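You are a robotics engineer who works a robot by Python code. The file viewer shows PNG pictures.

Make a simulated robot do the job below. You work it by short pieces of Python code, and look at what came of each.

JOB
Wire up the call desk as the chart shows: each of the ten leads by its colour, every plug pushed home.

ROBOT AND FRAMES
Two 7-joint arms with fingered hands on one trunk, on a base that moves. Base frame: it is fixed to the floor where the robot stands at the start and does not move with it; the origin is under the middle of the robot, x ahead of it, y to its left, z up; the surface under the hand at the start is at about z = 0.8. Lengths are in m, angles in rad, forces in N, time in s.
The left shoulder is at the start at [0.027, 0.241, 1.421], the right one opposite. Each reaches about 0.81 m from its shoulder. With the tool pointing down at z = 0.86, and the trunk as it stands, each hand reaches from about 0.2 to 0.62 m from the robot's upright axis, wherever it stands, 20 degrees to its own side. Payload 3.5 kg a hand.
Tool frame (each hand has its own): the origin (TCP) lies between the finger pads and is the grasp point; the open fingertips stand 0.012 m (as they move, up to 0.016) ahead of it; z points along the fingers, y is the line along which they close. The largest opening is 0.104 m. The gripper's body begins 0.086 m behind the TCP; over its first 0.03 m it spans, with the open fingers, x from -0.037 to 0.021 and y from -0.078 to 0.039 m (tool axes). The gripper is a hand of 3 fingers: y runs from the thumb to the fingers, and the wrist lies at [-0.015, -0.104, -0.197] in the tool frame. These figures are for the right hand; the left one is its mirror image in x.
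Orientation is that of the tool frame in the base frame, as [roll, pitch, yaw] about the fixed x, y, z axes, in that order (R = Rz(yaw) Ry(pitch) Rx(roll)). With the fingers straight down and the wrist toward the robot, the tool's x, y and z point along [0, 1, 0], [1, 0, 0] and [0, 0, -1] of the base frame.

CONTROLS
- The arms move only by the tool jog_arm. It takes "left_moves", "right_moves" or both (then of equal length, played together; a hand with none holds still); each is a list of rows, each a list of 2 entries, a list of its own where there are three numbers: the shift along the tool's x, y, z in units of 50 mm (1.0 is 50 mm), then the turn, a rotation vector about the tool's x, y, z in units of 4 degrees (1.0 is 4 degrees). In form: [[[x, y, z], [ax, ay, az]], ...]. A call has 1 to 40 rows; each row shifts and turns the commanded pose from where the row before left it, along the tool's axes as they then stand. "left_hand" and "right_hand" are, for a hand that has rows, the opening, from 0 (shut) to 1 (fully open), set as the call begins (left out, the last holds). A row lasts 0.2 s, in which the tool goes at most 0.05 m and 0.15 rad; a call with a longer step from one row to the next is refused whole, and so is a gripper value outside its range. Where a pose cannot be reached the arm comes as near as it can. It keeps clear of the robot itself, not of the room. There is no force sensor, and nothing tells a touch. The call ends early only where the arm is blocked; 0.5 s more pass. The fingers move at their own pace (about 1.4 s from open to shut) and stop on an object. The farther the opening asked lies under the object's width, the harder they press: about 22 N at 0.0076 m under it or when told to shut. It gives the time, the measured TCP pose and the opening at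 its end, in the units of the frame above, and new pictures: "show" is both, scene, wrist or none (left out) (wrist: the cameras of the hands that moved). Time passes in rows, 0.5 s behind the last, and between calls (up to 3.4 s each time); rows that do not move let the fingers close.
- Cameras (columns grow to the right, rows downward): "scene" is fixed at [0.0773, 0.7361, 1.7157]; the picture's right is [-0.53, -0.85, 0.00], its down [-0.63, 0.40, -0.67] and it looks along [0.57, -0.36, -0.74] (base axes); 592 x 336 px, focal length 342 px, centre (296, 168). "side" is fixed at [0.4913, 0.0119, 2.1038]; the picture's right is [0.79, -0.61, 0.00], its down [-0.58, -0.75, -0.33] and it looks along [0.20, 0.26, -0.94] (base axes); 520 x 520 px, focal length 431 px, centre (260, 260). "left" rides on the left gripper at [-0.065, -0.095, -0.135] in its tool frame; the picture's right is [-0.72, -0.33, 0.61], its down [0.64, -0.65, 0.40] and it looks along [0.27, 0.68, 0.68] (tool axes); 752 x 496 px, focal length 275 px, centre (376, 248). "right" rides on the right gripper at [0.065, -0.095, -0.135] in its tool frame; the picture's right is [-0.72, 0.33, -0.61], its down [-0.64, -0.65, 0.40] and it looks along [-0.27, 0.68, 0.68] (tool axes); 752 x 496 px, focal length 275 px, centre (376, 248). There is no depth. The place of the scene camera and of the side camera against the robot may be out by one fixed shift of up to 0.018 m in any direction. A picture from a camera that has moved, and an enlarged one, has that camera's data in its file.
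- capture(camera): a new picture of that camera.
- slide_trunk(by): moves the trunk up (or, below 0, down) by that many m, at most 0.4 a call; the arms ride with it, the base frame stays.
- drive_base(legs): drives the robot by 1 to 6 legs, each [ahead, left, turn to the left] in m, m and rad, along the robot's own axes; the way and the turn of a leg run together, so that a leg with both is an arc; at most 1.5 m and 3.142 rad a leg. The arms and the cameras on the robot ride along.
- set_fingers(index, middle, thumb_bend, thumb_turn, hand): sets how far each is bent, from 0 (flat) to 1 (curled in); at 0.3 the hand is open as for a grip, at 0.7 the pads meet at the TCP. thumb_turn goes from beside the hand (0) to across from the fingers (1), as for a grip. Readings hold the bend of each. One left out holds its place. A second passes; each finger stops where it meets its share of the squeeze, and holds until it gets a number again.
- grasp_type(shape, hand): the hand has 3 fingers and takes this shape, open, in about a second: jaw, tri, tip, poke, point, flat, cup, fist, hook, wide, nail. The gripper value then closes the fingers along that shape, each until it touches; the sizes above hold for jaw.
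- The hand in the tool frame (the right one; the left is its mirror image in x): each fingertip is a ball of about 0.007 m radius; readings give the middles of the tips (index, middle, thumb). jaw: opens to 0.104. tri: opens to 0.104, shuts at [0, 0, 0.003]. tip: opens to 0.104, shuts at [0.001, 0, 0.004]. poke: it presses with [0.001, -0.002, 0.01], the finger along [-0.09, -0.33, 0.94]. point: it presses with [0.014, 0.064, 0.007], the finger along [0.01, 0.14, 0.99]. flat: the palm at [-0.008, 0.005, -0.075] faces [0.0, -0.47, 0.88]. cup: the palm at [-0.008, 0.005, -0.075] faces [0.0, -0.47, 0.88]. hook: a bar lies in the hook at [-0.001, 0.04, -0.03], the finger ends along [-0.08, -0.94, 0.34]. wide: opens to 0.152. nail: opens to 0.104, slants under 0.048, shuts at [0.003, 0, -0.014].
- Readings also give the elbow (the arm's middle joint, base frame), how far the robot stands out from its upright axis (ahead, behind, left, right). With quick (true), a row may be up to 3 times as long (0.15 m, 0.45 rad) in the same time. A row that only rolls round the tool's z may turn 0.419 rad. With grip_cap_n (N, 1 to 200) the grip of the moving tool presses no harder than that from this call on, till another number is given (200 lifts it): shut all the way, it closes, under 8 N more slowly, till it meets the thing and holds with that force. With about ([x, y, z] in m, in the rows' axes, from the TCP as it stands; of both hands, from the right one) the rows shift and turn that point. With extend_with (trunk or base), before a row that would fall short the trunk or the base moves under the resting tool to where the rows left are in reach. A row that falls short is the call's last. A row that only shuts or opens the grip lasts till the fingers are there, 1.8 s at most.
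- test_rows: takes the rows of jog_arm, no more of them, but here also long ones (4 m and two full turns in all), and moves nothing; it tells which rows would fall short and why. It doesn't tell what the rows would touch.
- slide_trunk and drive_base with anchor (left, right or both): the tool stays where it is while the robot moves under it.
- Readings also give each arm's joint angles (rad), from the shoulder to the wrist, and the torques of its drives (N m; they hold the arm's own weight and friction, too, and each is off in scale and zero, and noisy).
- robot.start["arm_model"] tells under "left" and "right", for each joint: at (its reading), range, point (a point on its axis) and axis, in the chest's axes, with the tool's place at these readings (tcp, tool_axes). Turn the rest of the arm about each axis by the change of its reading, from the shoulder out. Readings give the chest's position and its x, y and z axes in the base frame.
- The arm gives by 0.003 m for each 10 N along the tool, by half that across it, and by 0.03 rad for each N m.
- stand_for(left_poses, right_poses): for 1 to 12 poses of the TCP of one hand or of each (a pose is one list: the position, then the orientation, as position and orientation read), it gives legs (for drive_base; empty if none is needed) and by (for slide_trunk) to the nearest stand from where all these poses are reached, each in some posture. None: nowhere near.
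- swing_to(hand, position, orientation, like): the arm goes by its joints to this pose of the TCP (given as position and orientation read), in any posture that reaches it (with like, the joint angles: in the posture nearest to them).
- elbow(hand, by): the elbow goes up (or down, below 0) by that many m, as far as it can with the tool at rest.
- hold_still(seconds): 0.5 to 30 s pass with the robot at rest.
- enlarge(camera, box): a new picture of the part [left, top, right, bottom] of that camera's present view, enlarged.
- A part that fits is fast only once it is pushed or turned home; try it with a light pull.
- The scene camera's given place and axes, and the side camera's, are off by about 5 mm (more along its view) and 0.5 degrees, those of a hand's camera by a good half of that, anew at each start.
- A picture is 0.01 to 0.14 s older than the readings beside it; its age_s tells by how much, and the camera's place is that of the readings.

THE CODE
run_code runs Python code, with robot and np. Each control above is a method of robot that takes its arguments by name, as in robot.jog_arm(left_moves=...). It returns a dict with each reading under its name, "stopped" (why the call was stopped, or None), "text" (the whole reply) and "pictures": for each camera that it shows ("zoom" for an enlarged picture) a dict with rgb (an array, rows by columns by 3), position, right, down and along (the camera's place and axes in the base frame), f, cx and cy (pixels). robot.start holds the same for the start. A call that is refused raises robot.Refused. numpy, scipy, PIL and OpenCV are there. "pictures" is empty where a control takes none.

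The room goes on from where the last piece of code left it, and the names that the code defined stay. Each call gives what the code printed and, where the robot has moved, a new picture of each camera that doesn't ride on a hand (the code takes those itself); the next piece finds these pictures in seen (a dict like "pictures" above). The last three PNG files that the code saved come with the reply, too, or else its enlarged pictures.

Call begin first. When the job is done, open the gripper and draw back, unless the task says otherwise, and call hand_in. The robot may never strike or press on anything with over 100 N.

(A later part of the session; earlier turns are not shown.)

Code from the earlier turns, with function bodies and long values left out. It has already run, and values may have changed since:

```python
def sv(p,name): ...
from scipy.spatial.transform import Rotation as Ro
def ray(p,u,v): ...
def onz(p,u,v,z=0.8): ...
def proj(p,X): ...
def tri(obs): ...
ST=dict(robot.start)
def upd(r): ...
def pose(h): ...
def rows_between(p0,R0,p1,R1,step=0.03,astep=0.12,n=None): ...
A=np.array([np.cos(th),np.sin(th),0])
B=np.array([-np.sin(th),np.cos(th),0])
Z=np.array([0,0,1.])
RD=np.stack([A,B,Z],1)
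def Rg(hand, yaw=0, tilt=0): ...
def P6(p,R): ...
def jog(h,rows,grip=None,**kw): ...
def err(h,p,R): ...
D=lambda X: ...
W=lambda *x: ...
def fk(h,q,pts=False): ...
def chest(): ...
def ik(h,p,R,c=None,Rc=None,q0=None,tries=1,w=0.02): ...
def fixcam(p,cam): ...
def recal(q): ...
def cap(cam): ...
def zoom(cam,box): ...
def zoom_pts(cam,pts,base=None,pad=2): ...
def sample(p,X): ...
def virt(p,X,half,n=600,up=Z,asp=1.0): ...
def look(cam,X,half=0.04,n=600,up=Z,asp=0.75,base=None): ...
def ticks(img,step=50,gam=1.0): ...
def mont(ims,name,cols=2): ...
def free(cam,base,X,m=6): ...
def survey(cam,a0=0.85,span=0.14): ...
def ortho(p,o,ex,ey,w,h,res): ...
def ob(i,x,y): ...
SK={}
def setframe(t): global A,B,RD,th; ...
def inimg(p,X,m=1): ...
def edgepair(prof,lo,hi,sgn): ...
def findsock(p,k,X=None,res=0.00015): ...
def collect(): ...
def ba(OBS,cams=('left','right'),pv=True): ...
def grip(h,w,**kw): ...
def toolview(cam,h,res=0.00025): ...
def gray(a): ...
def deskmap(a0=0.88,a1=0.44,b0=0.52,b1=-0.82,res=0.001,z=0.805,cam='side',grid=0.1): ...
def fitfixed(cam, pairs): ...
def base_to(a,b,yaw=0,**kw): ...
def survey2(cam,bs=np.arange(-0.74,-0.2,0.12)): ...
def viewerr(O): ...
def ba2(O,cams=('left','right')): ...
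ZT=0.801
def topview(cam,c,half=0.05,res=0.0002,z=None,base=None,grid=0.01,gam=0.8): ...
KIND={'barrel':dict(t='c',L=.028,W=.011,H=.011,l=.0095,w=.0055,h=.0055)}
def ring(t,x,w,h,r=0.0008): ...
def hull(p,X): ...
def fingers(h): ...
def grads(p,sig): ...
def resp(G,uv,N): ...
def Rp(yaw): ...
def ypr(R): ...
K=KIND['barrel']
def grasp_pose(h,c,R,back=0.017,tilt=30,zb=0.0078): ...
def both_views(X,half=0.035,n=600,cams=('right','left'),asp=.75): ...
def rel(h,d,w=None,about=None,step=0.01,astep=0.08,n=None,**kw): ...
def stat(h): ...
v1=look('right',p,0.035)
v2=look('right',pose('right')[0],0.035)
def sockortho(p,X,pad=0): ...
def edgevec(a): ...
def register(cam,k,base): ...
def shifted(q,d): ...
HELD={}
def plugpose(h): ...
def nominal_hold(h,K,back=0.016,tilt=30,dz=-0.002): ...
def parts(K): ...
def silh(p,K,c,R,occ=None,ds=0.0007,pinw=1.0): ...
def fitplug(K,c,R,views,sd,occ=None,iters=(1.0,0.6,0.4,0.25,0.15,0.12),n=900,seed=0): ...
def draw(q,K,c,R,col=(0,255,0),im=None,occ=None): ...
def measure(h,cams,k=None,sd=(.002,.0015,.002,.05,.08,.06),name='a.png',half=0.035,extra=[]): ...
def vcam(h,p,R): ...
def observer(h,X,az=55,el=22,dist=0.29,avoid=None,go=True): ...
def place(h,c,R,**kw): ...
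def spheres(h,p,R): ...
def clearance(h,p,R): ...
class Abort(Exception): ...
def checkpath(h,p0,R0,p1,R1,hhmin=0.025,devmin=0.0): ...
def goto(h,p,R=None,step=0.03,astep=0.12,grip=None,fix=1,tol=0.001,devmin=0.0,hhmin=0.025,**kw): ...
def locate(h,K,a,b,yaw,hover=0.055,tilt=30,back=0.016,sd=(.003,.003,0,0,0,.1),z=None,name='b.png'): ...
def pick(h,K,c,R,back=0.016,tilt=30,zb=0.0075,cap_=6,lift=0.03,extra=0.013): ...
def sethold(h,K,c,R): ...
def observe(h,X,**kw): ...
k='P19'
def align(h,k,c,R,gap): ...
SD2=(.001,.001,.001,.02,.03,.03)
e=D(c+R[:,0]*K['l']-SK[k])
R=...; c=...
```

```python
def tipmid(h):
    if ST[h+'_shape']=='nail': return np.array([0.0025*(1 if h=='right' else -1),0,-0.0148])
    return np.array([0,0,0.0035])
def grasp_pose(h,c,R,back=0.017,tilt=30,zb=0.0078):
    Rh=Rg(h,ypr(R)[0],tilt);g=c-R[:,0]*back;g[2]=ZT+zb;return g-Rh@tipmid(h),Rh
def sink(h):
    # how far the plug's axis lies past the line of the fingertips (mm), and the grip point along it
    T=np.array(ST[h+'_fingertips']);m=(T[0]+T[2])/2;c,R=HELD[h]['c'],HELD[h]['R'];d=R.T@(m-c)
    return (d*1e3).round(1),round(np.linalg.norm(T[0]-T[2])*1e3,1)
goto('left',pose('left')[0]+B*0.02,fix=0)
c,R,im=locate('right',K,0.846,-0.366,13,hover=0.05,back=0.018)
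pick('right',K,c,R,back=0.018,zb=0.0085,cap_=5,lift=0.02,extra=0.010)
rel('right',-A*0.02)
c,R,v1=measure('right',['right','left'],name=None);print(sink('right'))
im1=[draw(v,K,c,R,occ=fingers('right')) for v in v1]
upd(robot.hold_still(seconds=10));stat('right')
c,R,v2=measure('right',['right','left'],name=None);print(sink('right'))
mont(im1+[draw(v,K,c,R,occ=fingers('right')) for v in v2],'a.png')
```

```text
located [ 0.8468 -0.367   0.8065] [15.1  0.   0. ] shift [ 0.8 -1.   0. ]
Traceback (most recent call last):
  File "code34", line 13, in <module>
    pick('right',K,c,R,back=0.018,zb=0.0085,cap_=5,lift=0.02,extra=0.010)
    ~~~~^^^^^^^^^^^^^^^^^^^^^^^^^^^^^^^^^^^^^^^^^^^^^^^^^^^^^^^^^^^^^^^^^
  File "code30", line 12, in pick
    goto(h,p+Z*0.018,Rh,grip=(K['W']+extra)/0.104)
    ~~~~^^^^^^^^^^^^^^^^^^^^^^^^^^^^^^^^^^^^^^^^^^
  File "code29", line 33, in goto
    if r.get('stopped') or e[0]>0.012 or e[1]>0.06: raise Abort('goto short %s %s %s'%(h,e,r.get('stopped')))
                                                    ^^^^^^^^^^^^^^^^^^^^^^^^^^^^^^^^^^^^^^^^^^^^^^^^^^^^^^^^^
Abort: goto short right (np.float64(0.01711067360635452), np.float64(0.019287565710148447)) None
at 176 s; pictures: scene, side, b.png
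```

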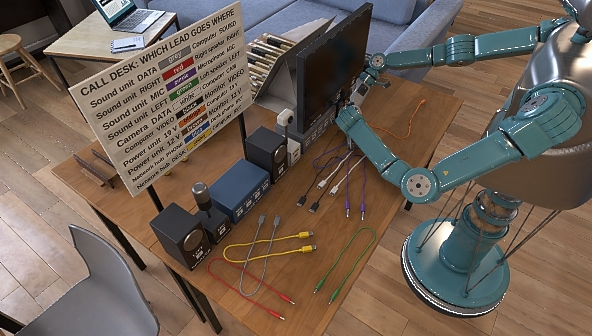

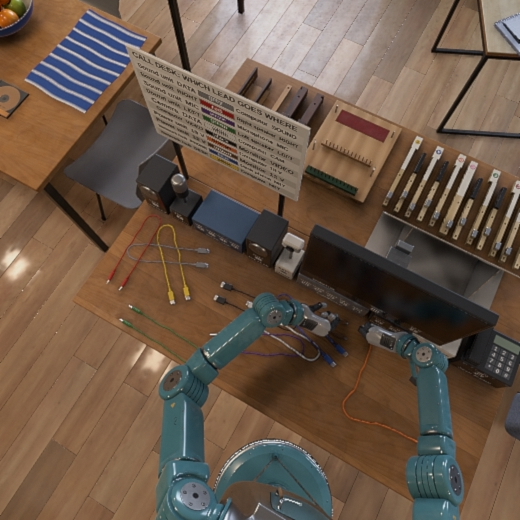

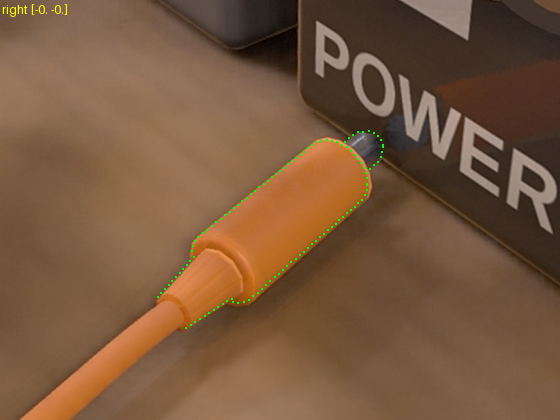

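```python
stat('right');p,Rh=grasp_pose('right',c,R,0.018,30,0.0085);print(D(p+Z*0.018),ST['right_joint angles'],ST['right_joint torques'],ST['right_elbow'],ST['chest position'],clearance('right',*pose('right')))
print(robot.test_rows(right_moves=rows_between(*pose('right'),p,Rh,n=6))['text'])
mont([look('left',pose('right')[0]+Z*.05,0.12,700),look('side',pose('right')[0]+Z*.05,0.15,700)],'a.png')
```

```text
right desk [ 0.8364 -0.3709  0.8328] w 0.0222 tips [[1.5, 17.8, -13.7], [1.4, -17.6, -14.7]]
[ 0.8387 -0.3691  0.8159] [1.234, -0.143, -0.915, 0.239, 1.581, -0.878, -2.042] [15.66, -2.08, 1.81, 3.9, 0.25, 0.11, 0.1] [0.7032, -0.3136, 1.1091] [0.3652, -0.2717, 1.2217] (np.float64(0.07342051163922284), np.float64(0.013375027854048007), np.float64(0.05420996983912063))
right hand would fall short: row 1, 2, 3, 4, 5, 6 (row 1: the arm is stretched; short by 0.003 m and 0.0 rad; the last pose is in reach with the trunk moved by -0.1 m; with extend_with the robot looks for a place from which the rows are in reach)
right fingertips at the last pose, as now bent (base frame): [[0.897, -0.005, 0.809], [0.905, -0.027, 0.844], [0.919, -0.034, 0.81]]
at 176 s; pictures: scene, side, a.png
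```

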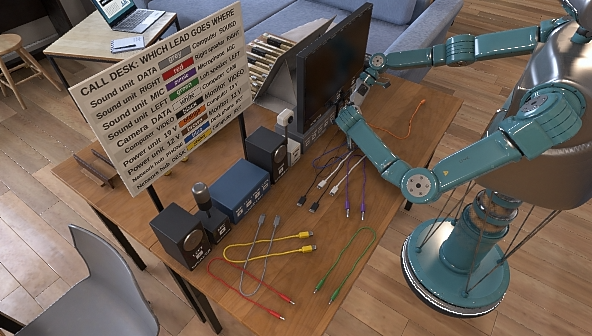

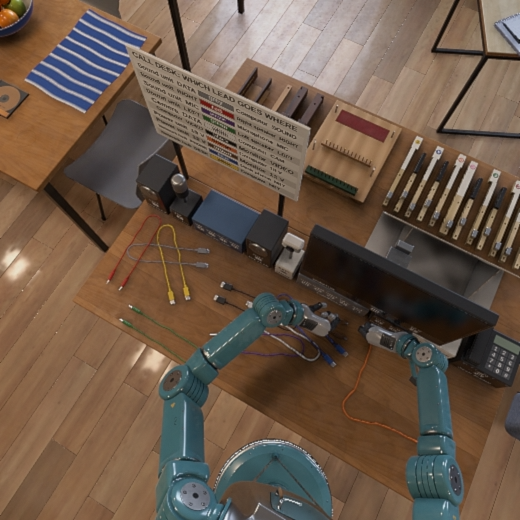

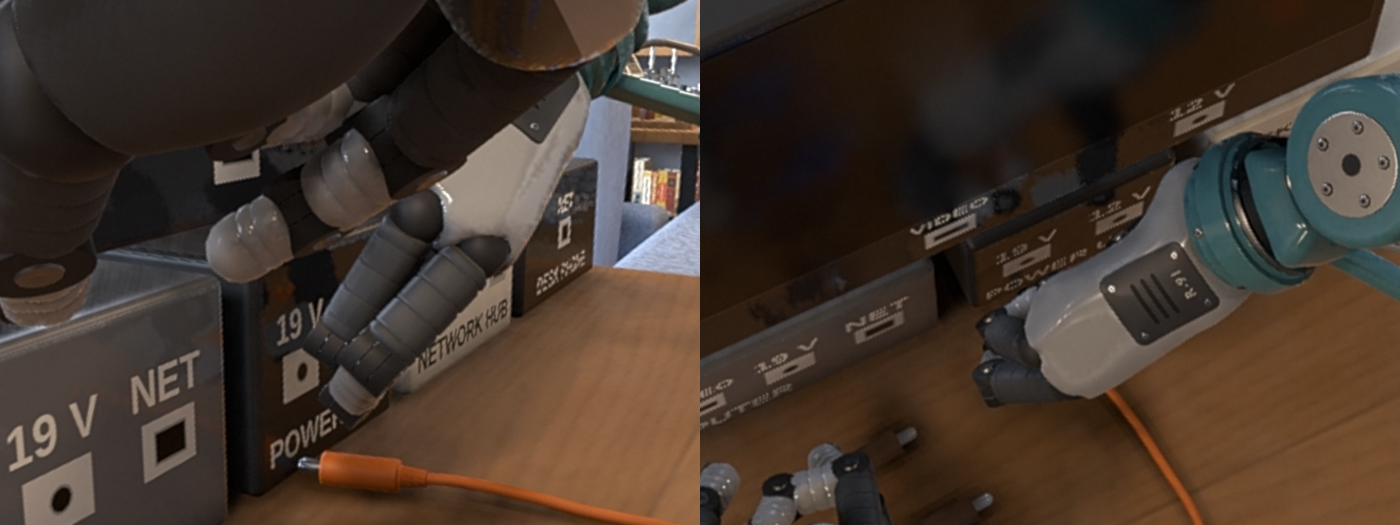

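```python
rel('right',Z*0.02-A*0.01)
upd(robot.slide_trunk(by=-0.08,anchor='both'));stat('right');print(D(ST['chest position']),ST['right_joint angles'],ST['left_joint angles'])
pick('right',K,c,R,back=0.018,zb=0.0085,cap_=5,lift=0.02,extra=0.010)
rel('right',-A*0.02)
c,R,v1=measure('right',['right','left'],name=None);print(sink('right'))
im1=[draw(v,K,c,R,occ=fingers('right')) for v in v1]
upd(robot.hold_still(seconds=10));stat('right')
c,R,v2=measure('right',['right','left'],name=None);print(sink('right'))
mont(im1+[draw(v,K,c,R,occ=fingers('right')) for v in v2],'a.png')
```

```text
right desk [ 0.8261 -0.3696  0.8525] w 0.0222 tips [[1.5, 17.8, -13.7], [1.4, -17.6, -14.7]]
[ 0.2544 -0.3908  1.1438] [1.332, 0.234, -1.169, 1.122, 1.461, -0.918, -1.321] [0.859, 0.656, -0.504, 1.709, 1.414, -1.075, -1.649]
right desk [ 0.8402 -0.3688  0.7978] w 0.0222 tips [[3.2, 17.9, -14.0], [1.4, -17.6, -14.7]]
right desk [ 0.8403 -0.3694  0.7979] w 0.0069 tips [[3.0, 8.6, -13.9], [2.2, -12.9, -14.4]]
right desk [ 0.8387 -0.3696  0.817 ] w 0.0067 tips [[3.0, 8.6, -13.9], [2.2, -12.9, -14.4]]
 
 plug [ 0.8265 -0.3702  0.8253] ypr [14.7 -0.7 -0.2] moved mm [ 1.9 -3.2 -0.1] in hand [-11.1  -2.9  -3.4]
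(array([-17.3,   0.7,   2.2]), np.float64(21.5))
right desk [ 0.8181 -0.3693  0.8172] w 0.0053 tips [[4.1, 9.2, -12.8], [3.1, -13.0, -15.1]]
 
 plug [ 0.8265 -0.3705  0.8254] ypr [14.4  1.4 -0. ] moved mm [-0.  -0.5 -0.3] in hand [-10.9  -3.4  -3.2]
(array([-17.9,   1.3,   2.5]), np.float64(22.3))
at 196 s; pictures: scene, side, a.png
```

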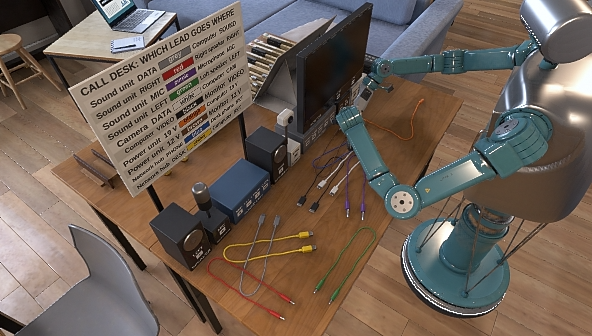

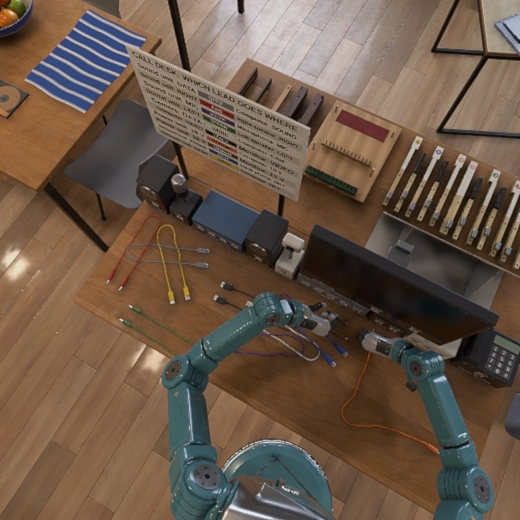

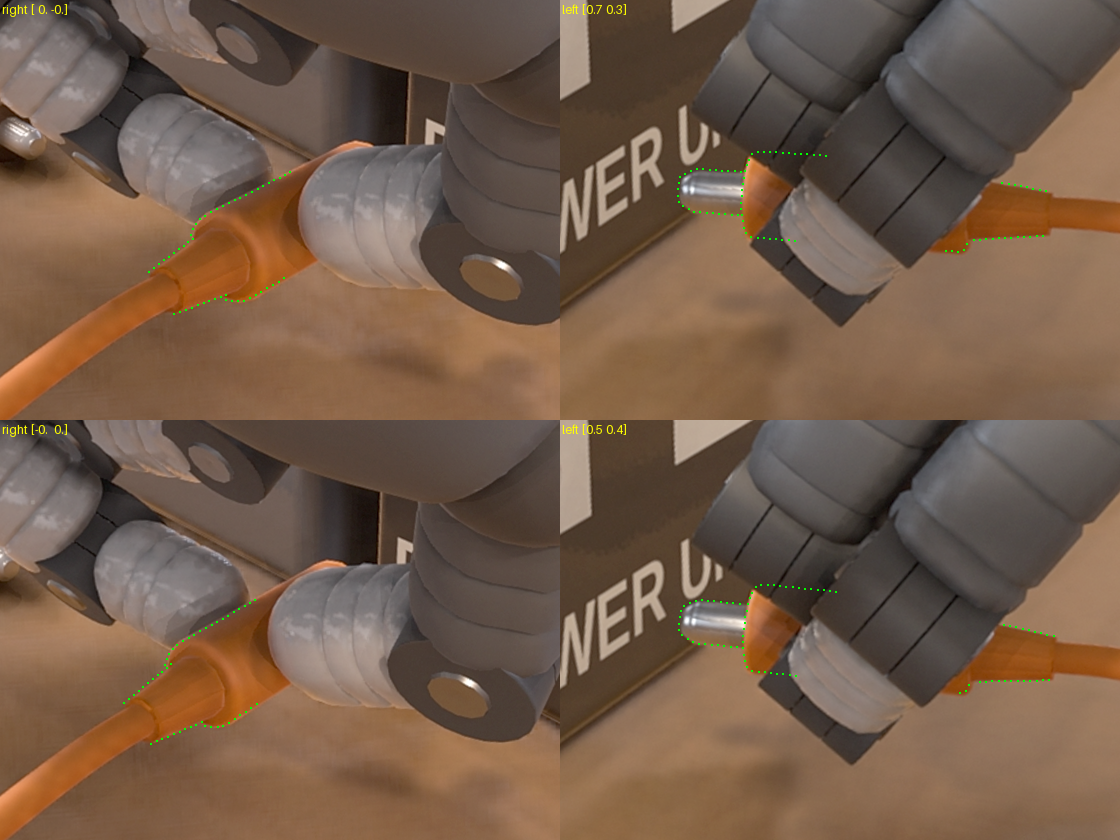

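```python
def fingers(h):
    p,R=pose(h);T=np.array(ST[h+'_fingertips']);o=[]
    if ST[h+'_shape']=='nail': L=((T[0],np.array([0,1,.05]),.018,np.array([0,.55,-.83])),(T[2],np.array([0,-1,-.1]),.022,np.array([0,-.15,-.99])))
    else: L=((T[0],np.array([0,.72,-.69]),.016,np.array([0,.33,-.94])),(T[2],np.array([0,-.55,-.83]),.02,np.array([0,-.33,-.94])))
    for t,d,n,d2 in L:
        for s in np.linspace(0,n,5): o.append(t+d*s)
        for s in np.linspace(0,.04,7): o.append(t+d*n+d2*s)
    for s in np.linspace(0,1,5): o.append(T[1]+np.array([0,.009,.014])+np.array([0,.03,0])*s)
    return p+np.array(o)@R.T
def inhand(h): 
    T=np.array(ST[h+'_fingertips']);return np.linalg.norm(T[0]-T[2])>0.0085+HELD[h]['K']['W']*0.8
k='P19'
place('right',SK[k]-A*0.03,RD,step=0.01,fix=0)
place('right',SK[k]-A*(K['l']+0.005),RD,step=0.01,fix=0)
c,R,vs=measure('right',['right','left'],k,sd=(.0015,.0015,.0015,.03,.04,.04),name='b.png');print(sink('right'))
align('right',k,c,R,0.002)
c,R,vs=measure('right',['right','left'],k,sd=SD2);print(sink('right'))
```

```text
reg right [ 0.5 -1.2] 0.45 reg left [0.5 0.3] 0.28 
 plug [ 0.842  -0.368   0.8406] ypr [-0.   0.5 -0.2] moved mm [-0.8 -0.9  0.6] in hand [-10.4  -4.3  -4.1]
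 tip-socket mm [-4.44  0.48 -0.32] shoulder [-13.44   0.48  -0.4 ]
(array([-17.1,   2.2,   2. ]), np.float64(22.3))
 reg right [ 0.2 -1. ] 0.45 reg left [0.6 0.4] 0.24 
 plug [ 0.8442 -0.3693  0.8409] ypr [-0.8  0.8 -0.2] moved mm [ 0.3  1.1 -0.7] in hand [-10.3  -3.2  -3.3]
 tip-socket mm [-2.24 -0.97 -0.02] shoulder [-11.24  -0.85  -0.15]
(array([-17.3,   0.8,   2.9]), np.float64(22.3))
at 198 s; pictures: scene, side, b.png, a.png
```

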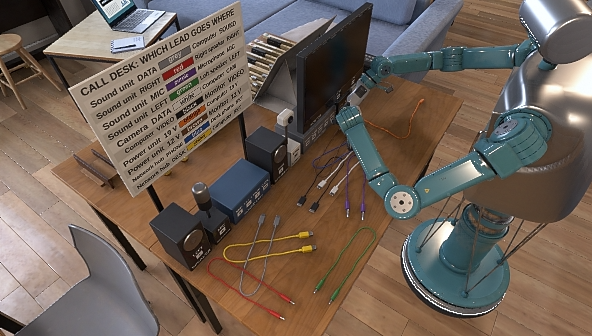

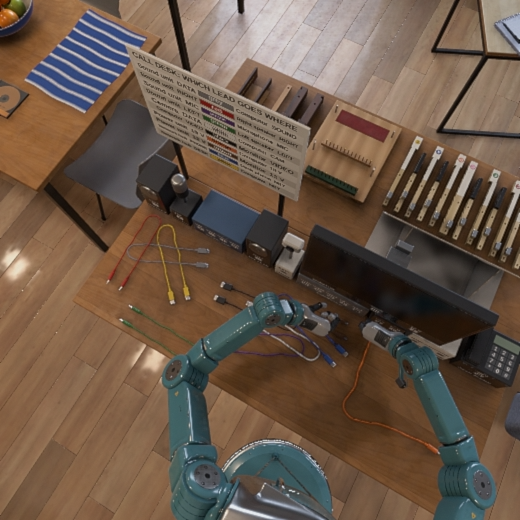

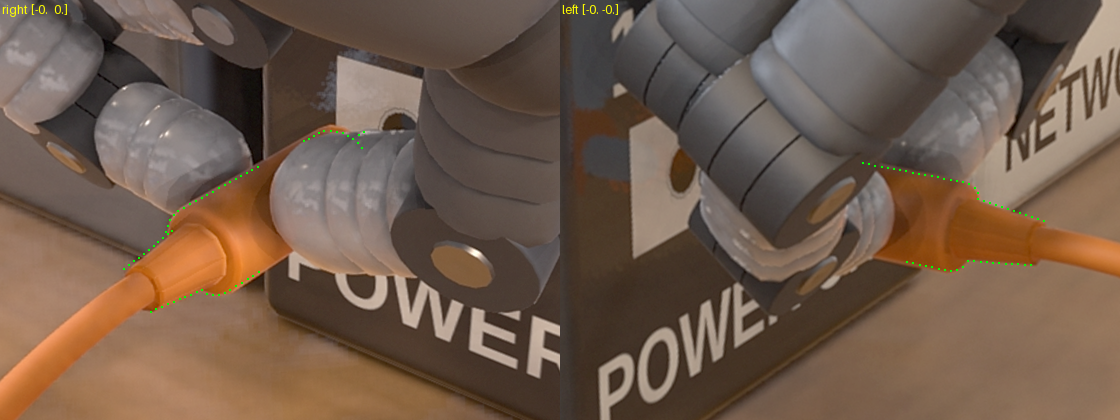

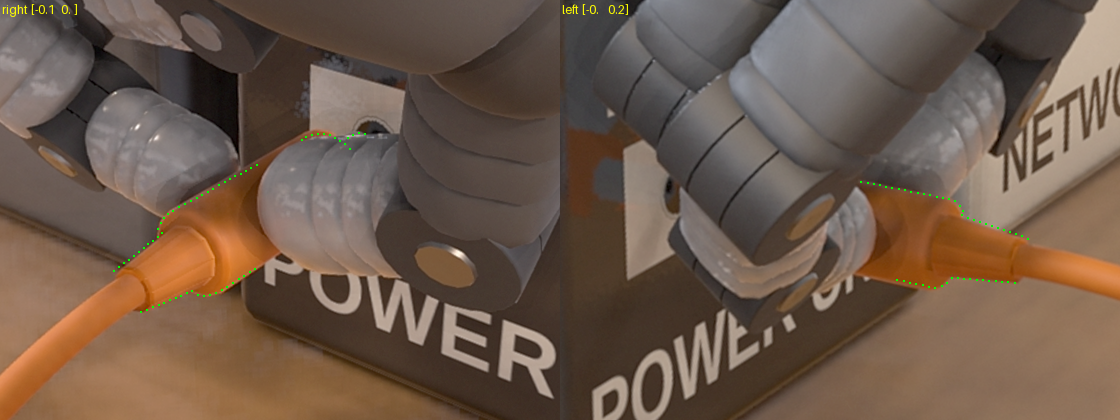

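```python
def force(h,t0):
    # rough outside force at the hand (desk axes) from the change of joint torques
    q=np.array(ST[h+'_joint angles']);c,Rc=chest();J=np.zeros((3,7));p0,_=fk(h,q)
    for i in range(7):
        dq=q.copy();dq[i]+=1e-5;J[:,i]=RD.T@Rc@(fk(h,dq)[0]-p0)/1e-5
    return np.linalg.lstsq(J.T,np.array(ST[h+'_joint torques'])-t0,rcond=None)[0].round(1)
T0=np.array(ST['right_joint torques'])
rel('right',B*0.0007+A*0.001);rel('right',A*0.006,step=0.002);stat('right');print('F',force('right',T0))
c,R,vs=measure('right',['right','left'],k,sd=(.002,.001,.001,.02,.04,.04));print(sink('right'))
```

```text
right desk [ 0.8456 -0.3669  0.8313] w 0.0052 tips [[4.4, 7.3, -13.3], [3.1, -13.0, -15.1]]
F [1.  0.4 0.5]
 reg right [ 0.9 -1.3] 0.45 reg left [0.5 0.3] 0.24 
 plug [ 0.8555 -0.3696  0.8385] ypr [ 0.5  7.  -0.4] moved mm [ 2.4  0.4 -0.8] in hand [-12.1  -2.9  -1.5]
 tip-socket mm [ 9.   -1.13 -1.48] shoulder [ 0.07 -1.21 -2.58]
(array([-19.4,  -0.1,   5.9]), np.float64(20.4))
at 199 s; pictures: scene, side, a.png
```

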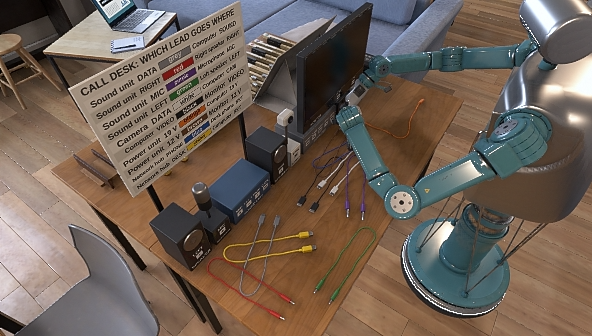

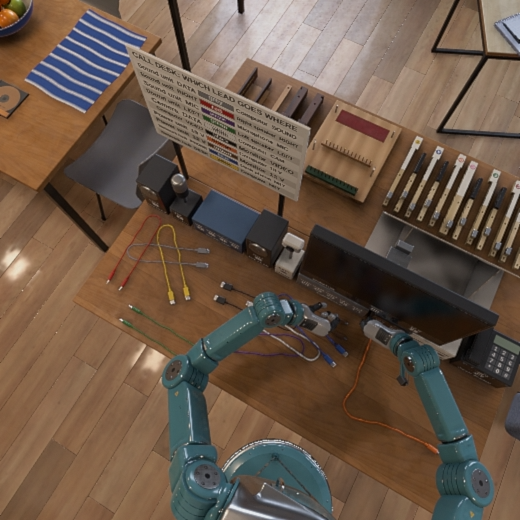

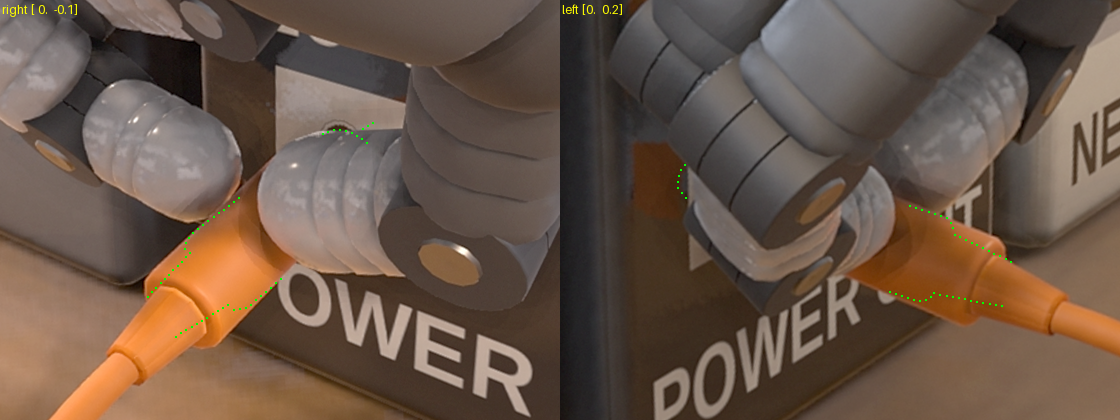

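```python
Rn=RD@Ro.from_euler('y',-20,degrees=True).as_matrix()
sethold('right',K,SK[k]-A*0.007-Z*0.003,Rn)
c,R,vs=measure('right',['right','left'],k,sd=(.003,.002,.003,.02,.12,.08));print(sink('right'));stat('right')
mont([look('side',SK[k],0.04),look('scene',SK[k],0.04)],'b.png')
```

```text
reg right [ 0.9 -1.3] 0.45 reg left [0.5 0.3] 0.24 
 plug [ 0.848  -0.3686  0.8392] ypr [ 2.9 12.6 -0.8] moved mm [-0.4 -0.2  1.1] in hand [-5.9 -1.7 -5.7]
 tip-socket mm [1.36 0.28 0.09] shoulder [-7.41 -0.17 -1.88]
(array([-11.7,  -0.7,   5.5]), np.float64(20.4))
right desk [ 0.8456 -0.3669  0.8313] w 0.0052 tips [[4.4, 7.3, -13.3], [3.1, -13.0, -15.1]]
at 199 s; pictures: a.png, b.png
```

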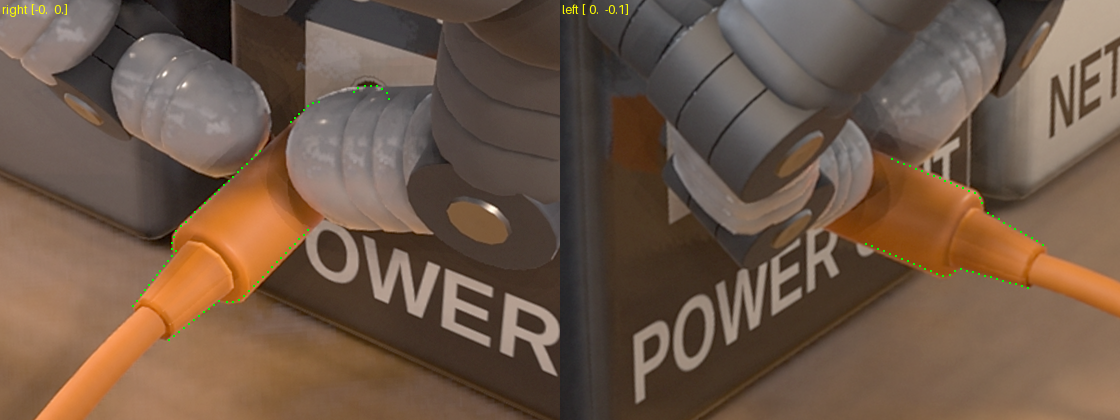

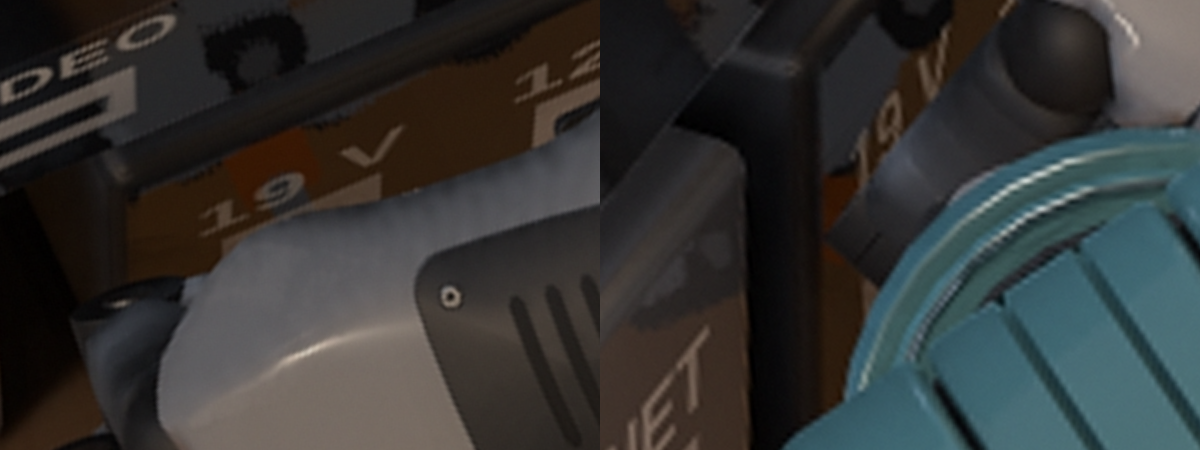

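```python
rel('right',Z*0.0045+A*0.0006,n=3);stat('right')
sethold('right',K,SK[k]-A*0.0072,RD)
c,R,vs=measure('right',['right','left'],k,sd=(.002,.0015,.002,.02,.12,.06));print(sink('right'))
```

```text
right desk [ 0.8457 -0.3649  0.8368] w 0.0 tips [[4.2, 4.9, -13.9], [2.6, -8.7, -14.8]]
 reg right [-0.5  0.7] 0.47 reg left [0.6 0.3] 0.25 
 plug [ 0.8496 -0.3683  0.8421] ypr [ 1.5  3.4 -0. ] moved mm [1.4 0.1 1. ] in hand [-6.  -3.5 -2.7]
 tip-socket mm [3.18 0.32 1.57] shoulder [-5.8   0.09  1.04]
(array([-13.4,   1.8,   6.5]), np.float64(13.7))
at 200 s; pictures: scene, side, a.png
```

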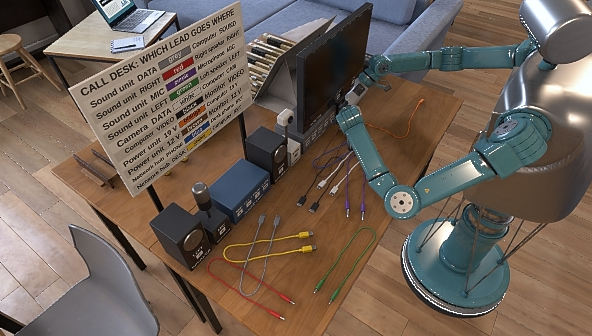

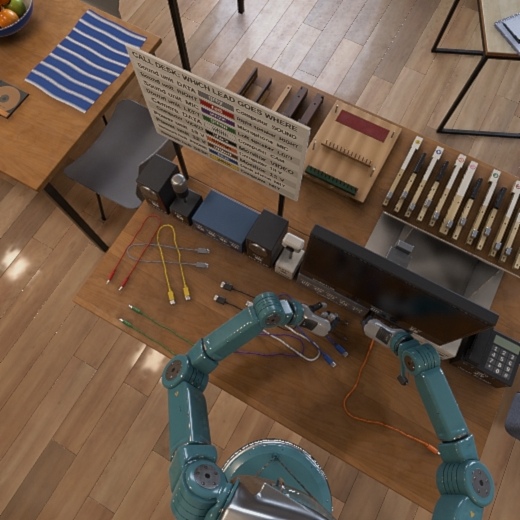

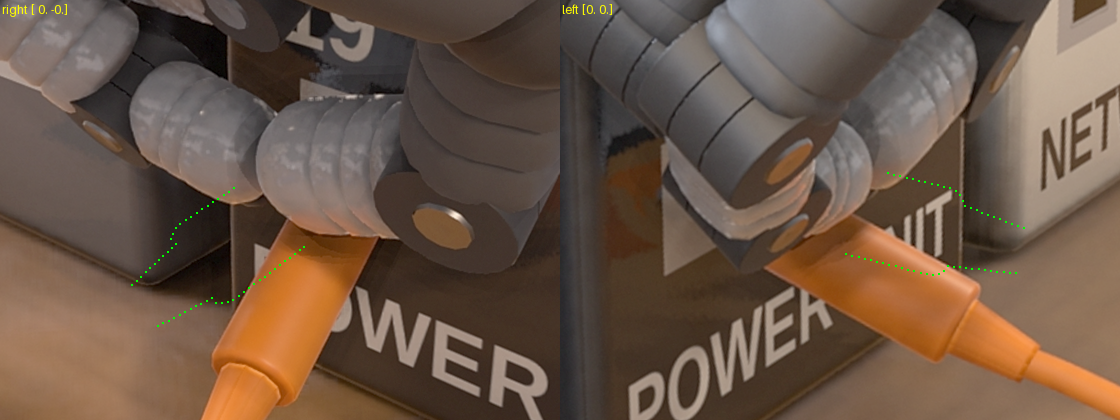

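```python
rel('right',Z*0.025-A*0.012,step=0.008)
upd(robot.grasp_type(shape='tip',hand='right'));grip('right',0.024)
def freefit(K,c,R,cams,sd,k=None,name='a.png',half=0.04,occ=None):
    vs=[]
    for cam in cams:
        base=cap(cam);v=look(cam,c-R[:,0]*.012,half,560,base=base);v['sh']=0.0006
        if k:
            d,mx=register(cam,k,base)
            if mx>0.1: v=shifted(v,d);v['sh']=0.00025
        vs.append(v)
    c1,R1=fitplug(K,c,R,vs,sd,occ);print('plug',D(c1),ypr(R1),'' if not k else 'tip-socket %s shoulder %s'%((D(c1+R1[:,0]*K['l']-SK[k])*1e3).round(2),(D(c1-SK[k])*1e3).round(2)))
    if name: mont([draw(v,K,c1,R1,occ=occ) for v in vs],name)
    return c1,R1
Rn=RD@Ro.from_euler('y',-28,degrees=True).as_matrix()
c,R=freefit(K,SK[k]-Rn[:,0]*0.008,Rn,['right','left'],(.002,.002,.002,0,.12,.1),k)
```

```text
plug [ 0.8481 -0.3701  0.8371] [11.9 23.9 -5.2] tip-socket [ 0.71  0.02 -0.25] shoulder [-7.34 -1.68 -3.9 ]
at 205 s; pictures: scene, side, a.png
```

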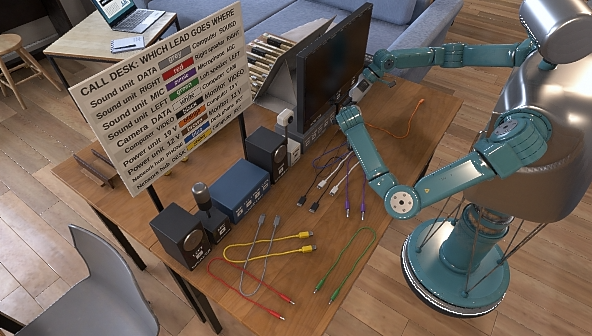

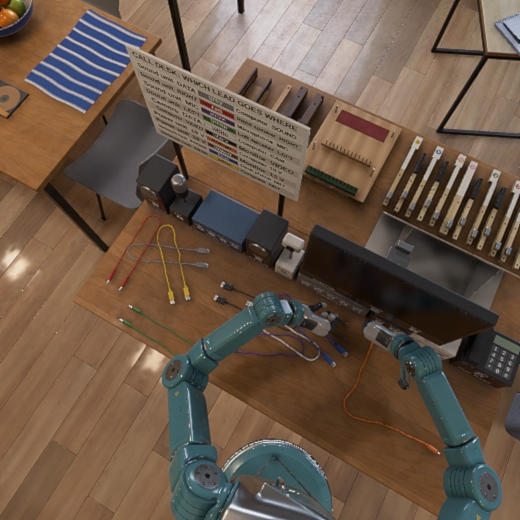

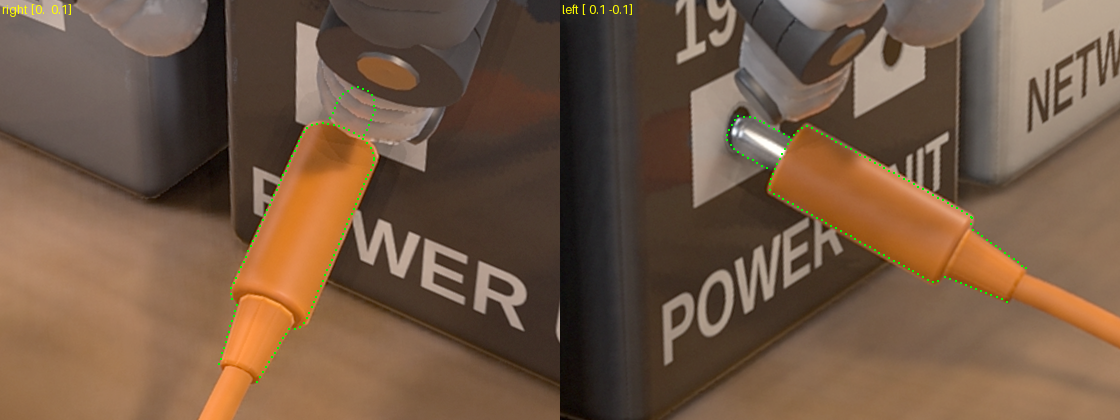

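```python
def Rrel(h,R,tilt):
    # hand attitude for a plug with axes R (roll removed), leaned back by tilt against the plug
    y,pt,_=ypr(R);return Rg(h,y,tilt+pt)
Rh=Rrel('right',R,30);g=c-R[:,0]*0.017;p=g-Rh@np.array([0.0003,0,0.0040])
goto('right',p-Rh[:,2]*0.025,Rh,step=0.01,fix=0)
goto('right',p,Rh,step=0.006,fix=1,tol=0.0006)
c,R=freefit(K,c,R,['right','left'],(.001,.001,.001,0,.04,.04),None,name='b.png',occ=fingers('right'))
sethold('right',K,c,R);print(sink('right'))
```

```text
plug [ 0.8472 -0.3688  0.8372] [14.9 25.2 -6.5] 
(array([-15. ,  -2.7,   1.5]), np.float64(37.9))
at 209 s; pictures: scene, side, b.png
```

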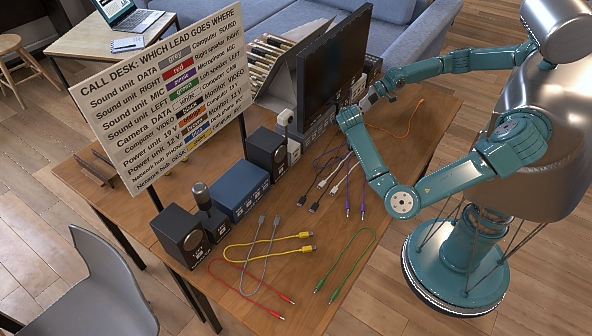

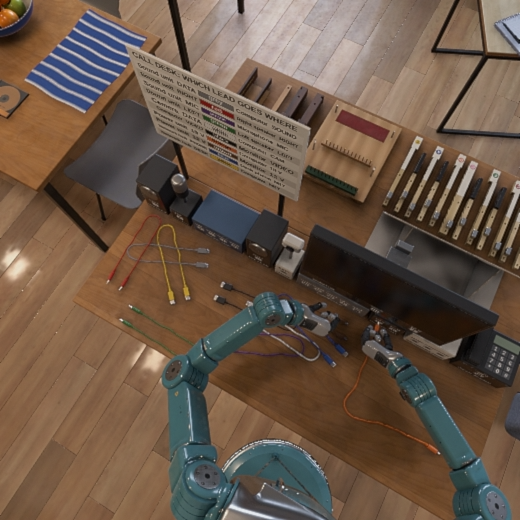

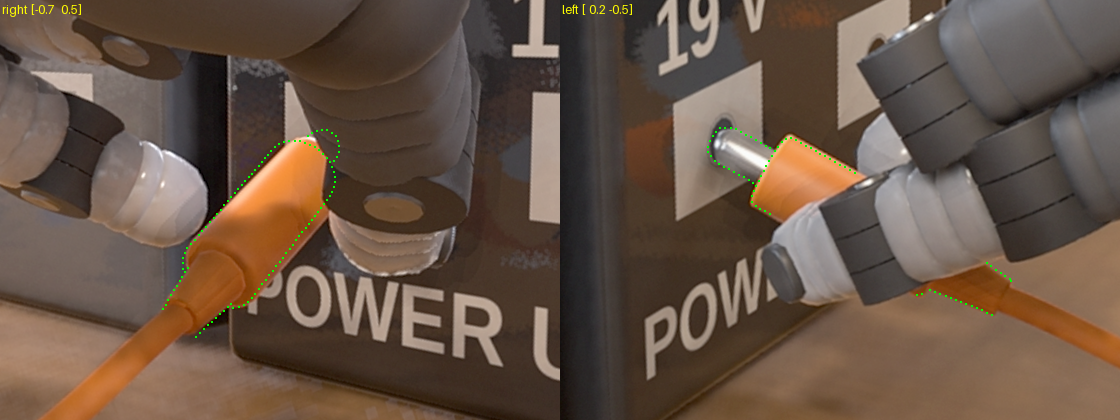

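```python
c,R,vs=measure('right',['right','left'],None,sd=(.002,.002,.002,0,.06,.06),name='b.png');d,_=sink('right');print(d)
rel('right',R@np.array([-0.017-d[0]*1e-3,-d[1]*1e-3,-d[2]*1e-3]),n=2)
sethold('right',K,c,R)
grip('right',0,grip_cap_n=6);stat('right')
c,R,vs=measure('right',['right','left'],None,sd=(.002,.002,.002,0,.06,.06));print(sink('right'))
```

```text
plug [ 0.847  -0.3665  0.8353] ypr [18.3 22.4 -7.8] moved mm [-0.3  2.4 -1.9] in hand [-10.7   4.6  13.4]
[-14.9  -4.3   2.5]
right desk [ 0.8292 -0.3697  0.8315] w 0.0108 tips [[1.0, 8.5, 3.1], [-0.3, -14.6, 1.8]]
 
 plug [ 0.8458 -0.3677  0.8357] ypr [11.  23.2 -5. ] moved mm [-1.3 -0.8  0.4] in hand [-13.2  -1.5  11. ]
(array([-16. ,  -1.8,   0.3]), np.float64(23.2))
at 211 s; pictures: scene, side, b.png, a.png
```

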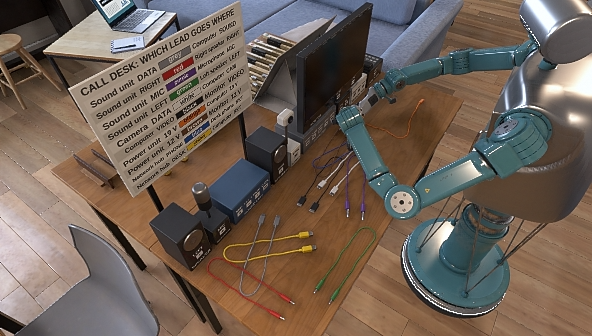

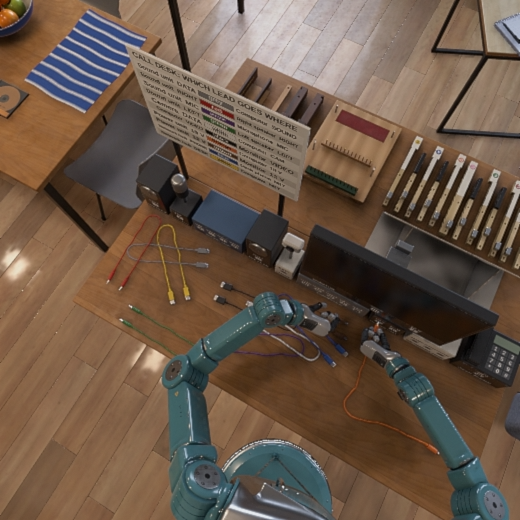

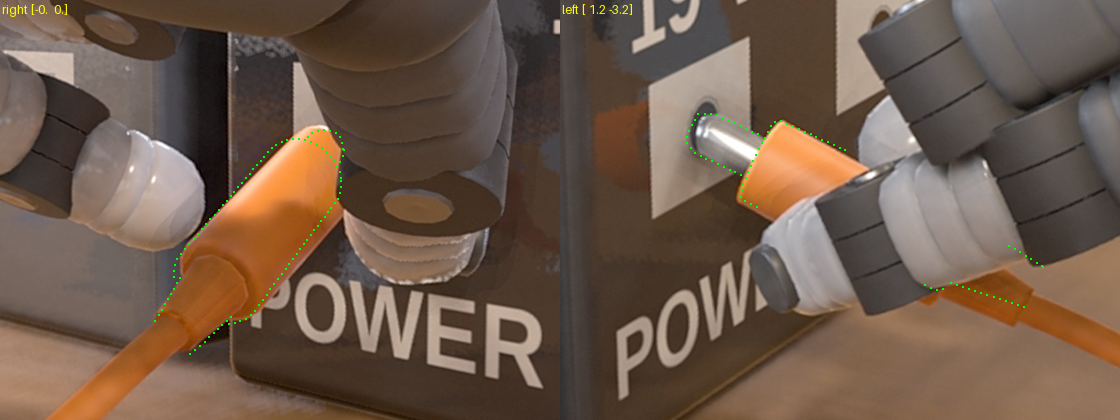

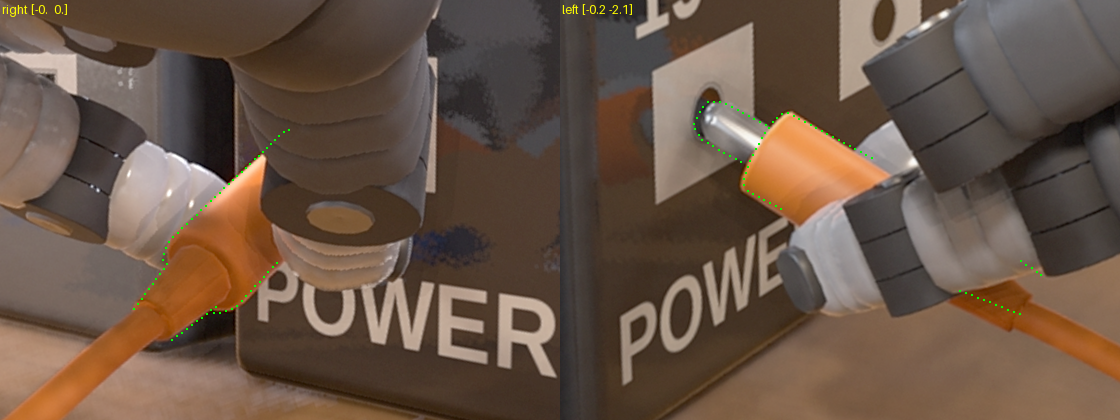

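```python
import inspect
def fitplug(K,c,R,views,sd,occ=None,iters=(1.0,0.6,0.4,0.25,0.15,0.12),n=900,seed=0):
    rng=np.random.default_rng(seed);sd=np.r_[sd,np.repeat([v.get('sh',0.0003) if len(views)>1 else 0 for v in views],2)];mid=np.array([-K['L']/2,0,0]);c0,R0=c.copy(),R.copy();mu=np.zeros(len(sd));C=np.diag(sd**2+1e-14)
    pw=np.r_[[0.06]*6,[0.5]*(len(sd)-6)]*(sd>0)
    def ap(x):
        Rr=R0@Ro.from_rotvec(x[...,3:6]).as_matrix();return c0+R0@mid+x[...,:3]@R0.T-Rr@mid,Rr
    for sg in iters:
        c,R=ap(mu);SS=[silh(p,K,c,R,occ) for p in views];scs=[p['f']/np.linalg.norm(c-p['position']) for p in views];GG=[grads(p,sg*1e-3*s) for p,s in zip(views,scs)]
        for rep in range(4):
            x=rng.multivariate_normal(mu,C,n);x[0]=mu;cs,Rs=ap(x);sc=-((x/(sd+1e-9))**2)@pw
            for j,(p,(S,N,Wt),G) in enumerate(zip(views,SS,GG)):
                if len(S): sc+=resp(G,proj(p,cs[:,None]+np.einsum('nij,mj->nmi',Rs,S))+x[:,None,6+2*j:8+2*j]*scs[j],N[None])@Wt
            el=x[np.argsort(-sc)[:n//10]];mu=el.mean(0);C=np.cov(el.T)*1.45+np.diag((sd*0.02)**2+1e-14)
    for j,p in enumerate(views): p['off']=mu[6+2*j:8+2*j]*scs[j];p['offmm']=(mu[6+2*j:8+2*j]*1e3).round(1)
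    global SCORE;SCORE=sc.max()
    return ap(mu)
KIND['barrel'].update(boot=(.0076,.0052,.01))
rel('right',-R[:,0]*0.012,step=0.004)
HELD['right']['tilt']=30
place('right',SK[k]-A*0.05,RD,step=0.01,astep=0.06,fix=0)
ims=[]
for F in(6,12,20):
    grip('right',0,grip_cap_n=F);upd(robot.hold_still(seconds=4));stat('right')
    if not inhand('right'): print('lost');break
    c,R,vs=measure('right',['right','left'],None,sd=(.002,.002,.002,0,.06,.06),name=None);print(F,sink('right'));ims+=[draw(v,K,c,R,occ=fingers('right')) for v in vs]
mont(ims,'a.png')
```

```text
right desk [ 0.788  -0.368   0.8454] w 0.0084 tips [[0.4, 8.8, 3.4], [0.5, -12.3, 3.3]]
 
 plug [ 0.8064 -0.3715  0.8436] ypr [-2.7  2.7 -5.6] moved mm [ 1.4 -2.3  0.9] in hand [-14.8  -3.8  11. ]
6 (array([-17.1,   1. ,  -0.4]), np.float64(21.1))
right desk [ 0.788  -0.368   0.8454] w 0.0079 tips [[0.7, 7.8, 4.0], [-0.1, -13.4, 2.1]]
 
 plug [ 0.8064 -0.3709  0.844 ] ypr [-0.2  3.3 -5.7] moved mm [0.1 0.6 0.4] in hand [-15.1  -3.2  10.7]
12 (array([-17.2,   0.1,  -0.4]), np.float64(21.3))
right desk [ 0.788  -0.368   0.8454] w 0.0066 tips [[0.7, 7.8, 4.0], [-0.5, -11.7, 2.7]]
 
 plug [ 0.8063 -0.3705  0.8441] ypr [ 1.1  3.3 -5.8] moved mm [-0.1  0.4  0.1] in hand [-15.   -2.8  10.6]
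20 (array([-16.8,   0.9,  -0.5]), np.float64(19.6))
at 228 s; pictures: scene, side, a.png
```

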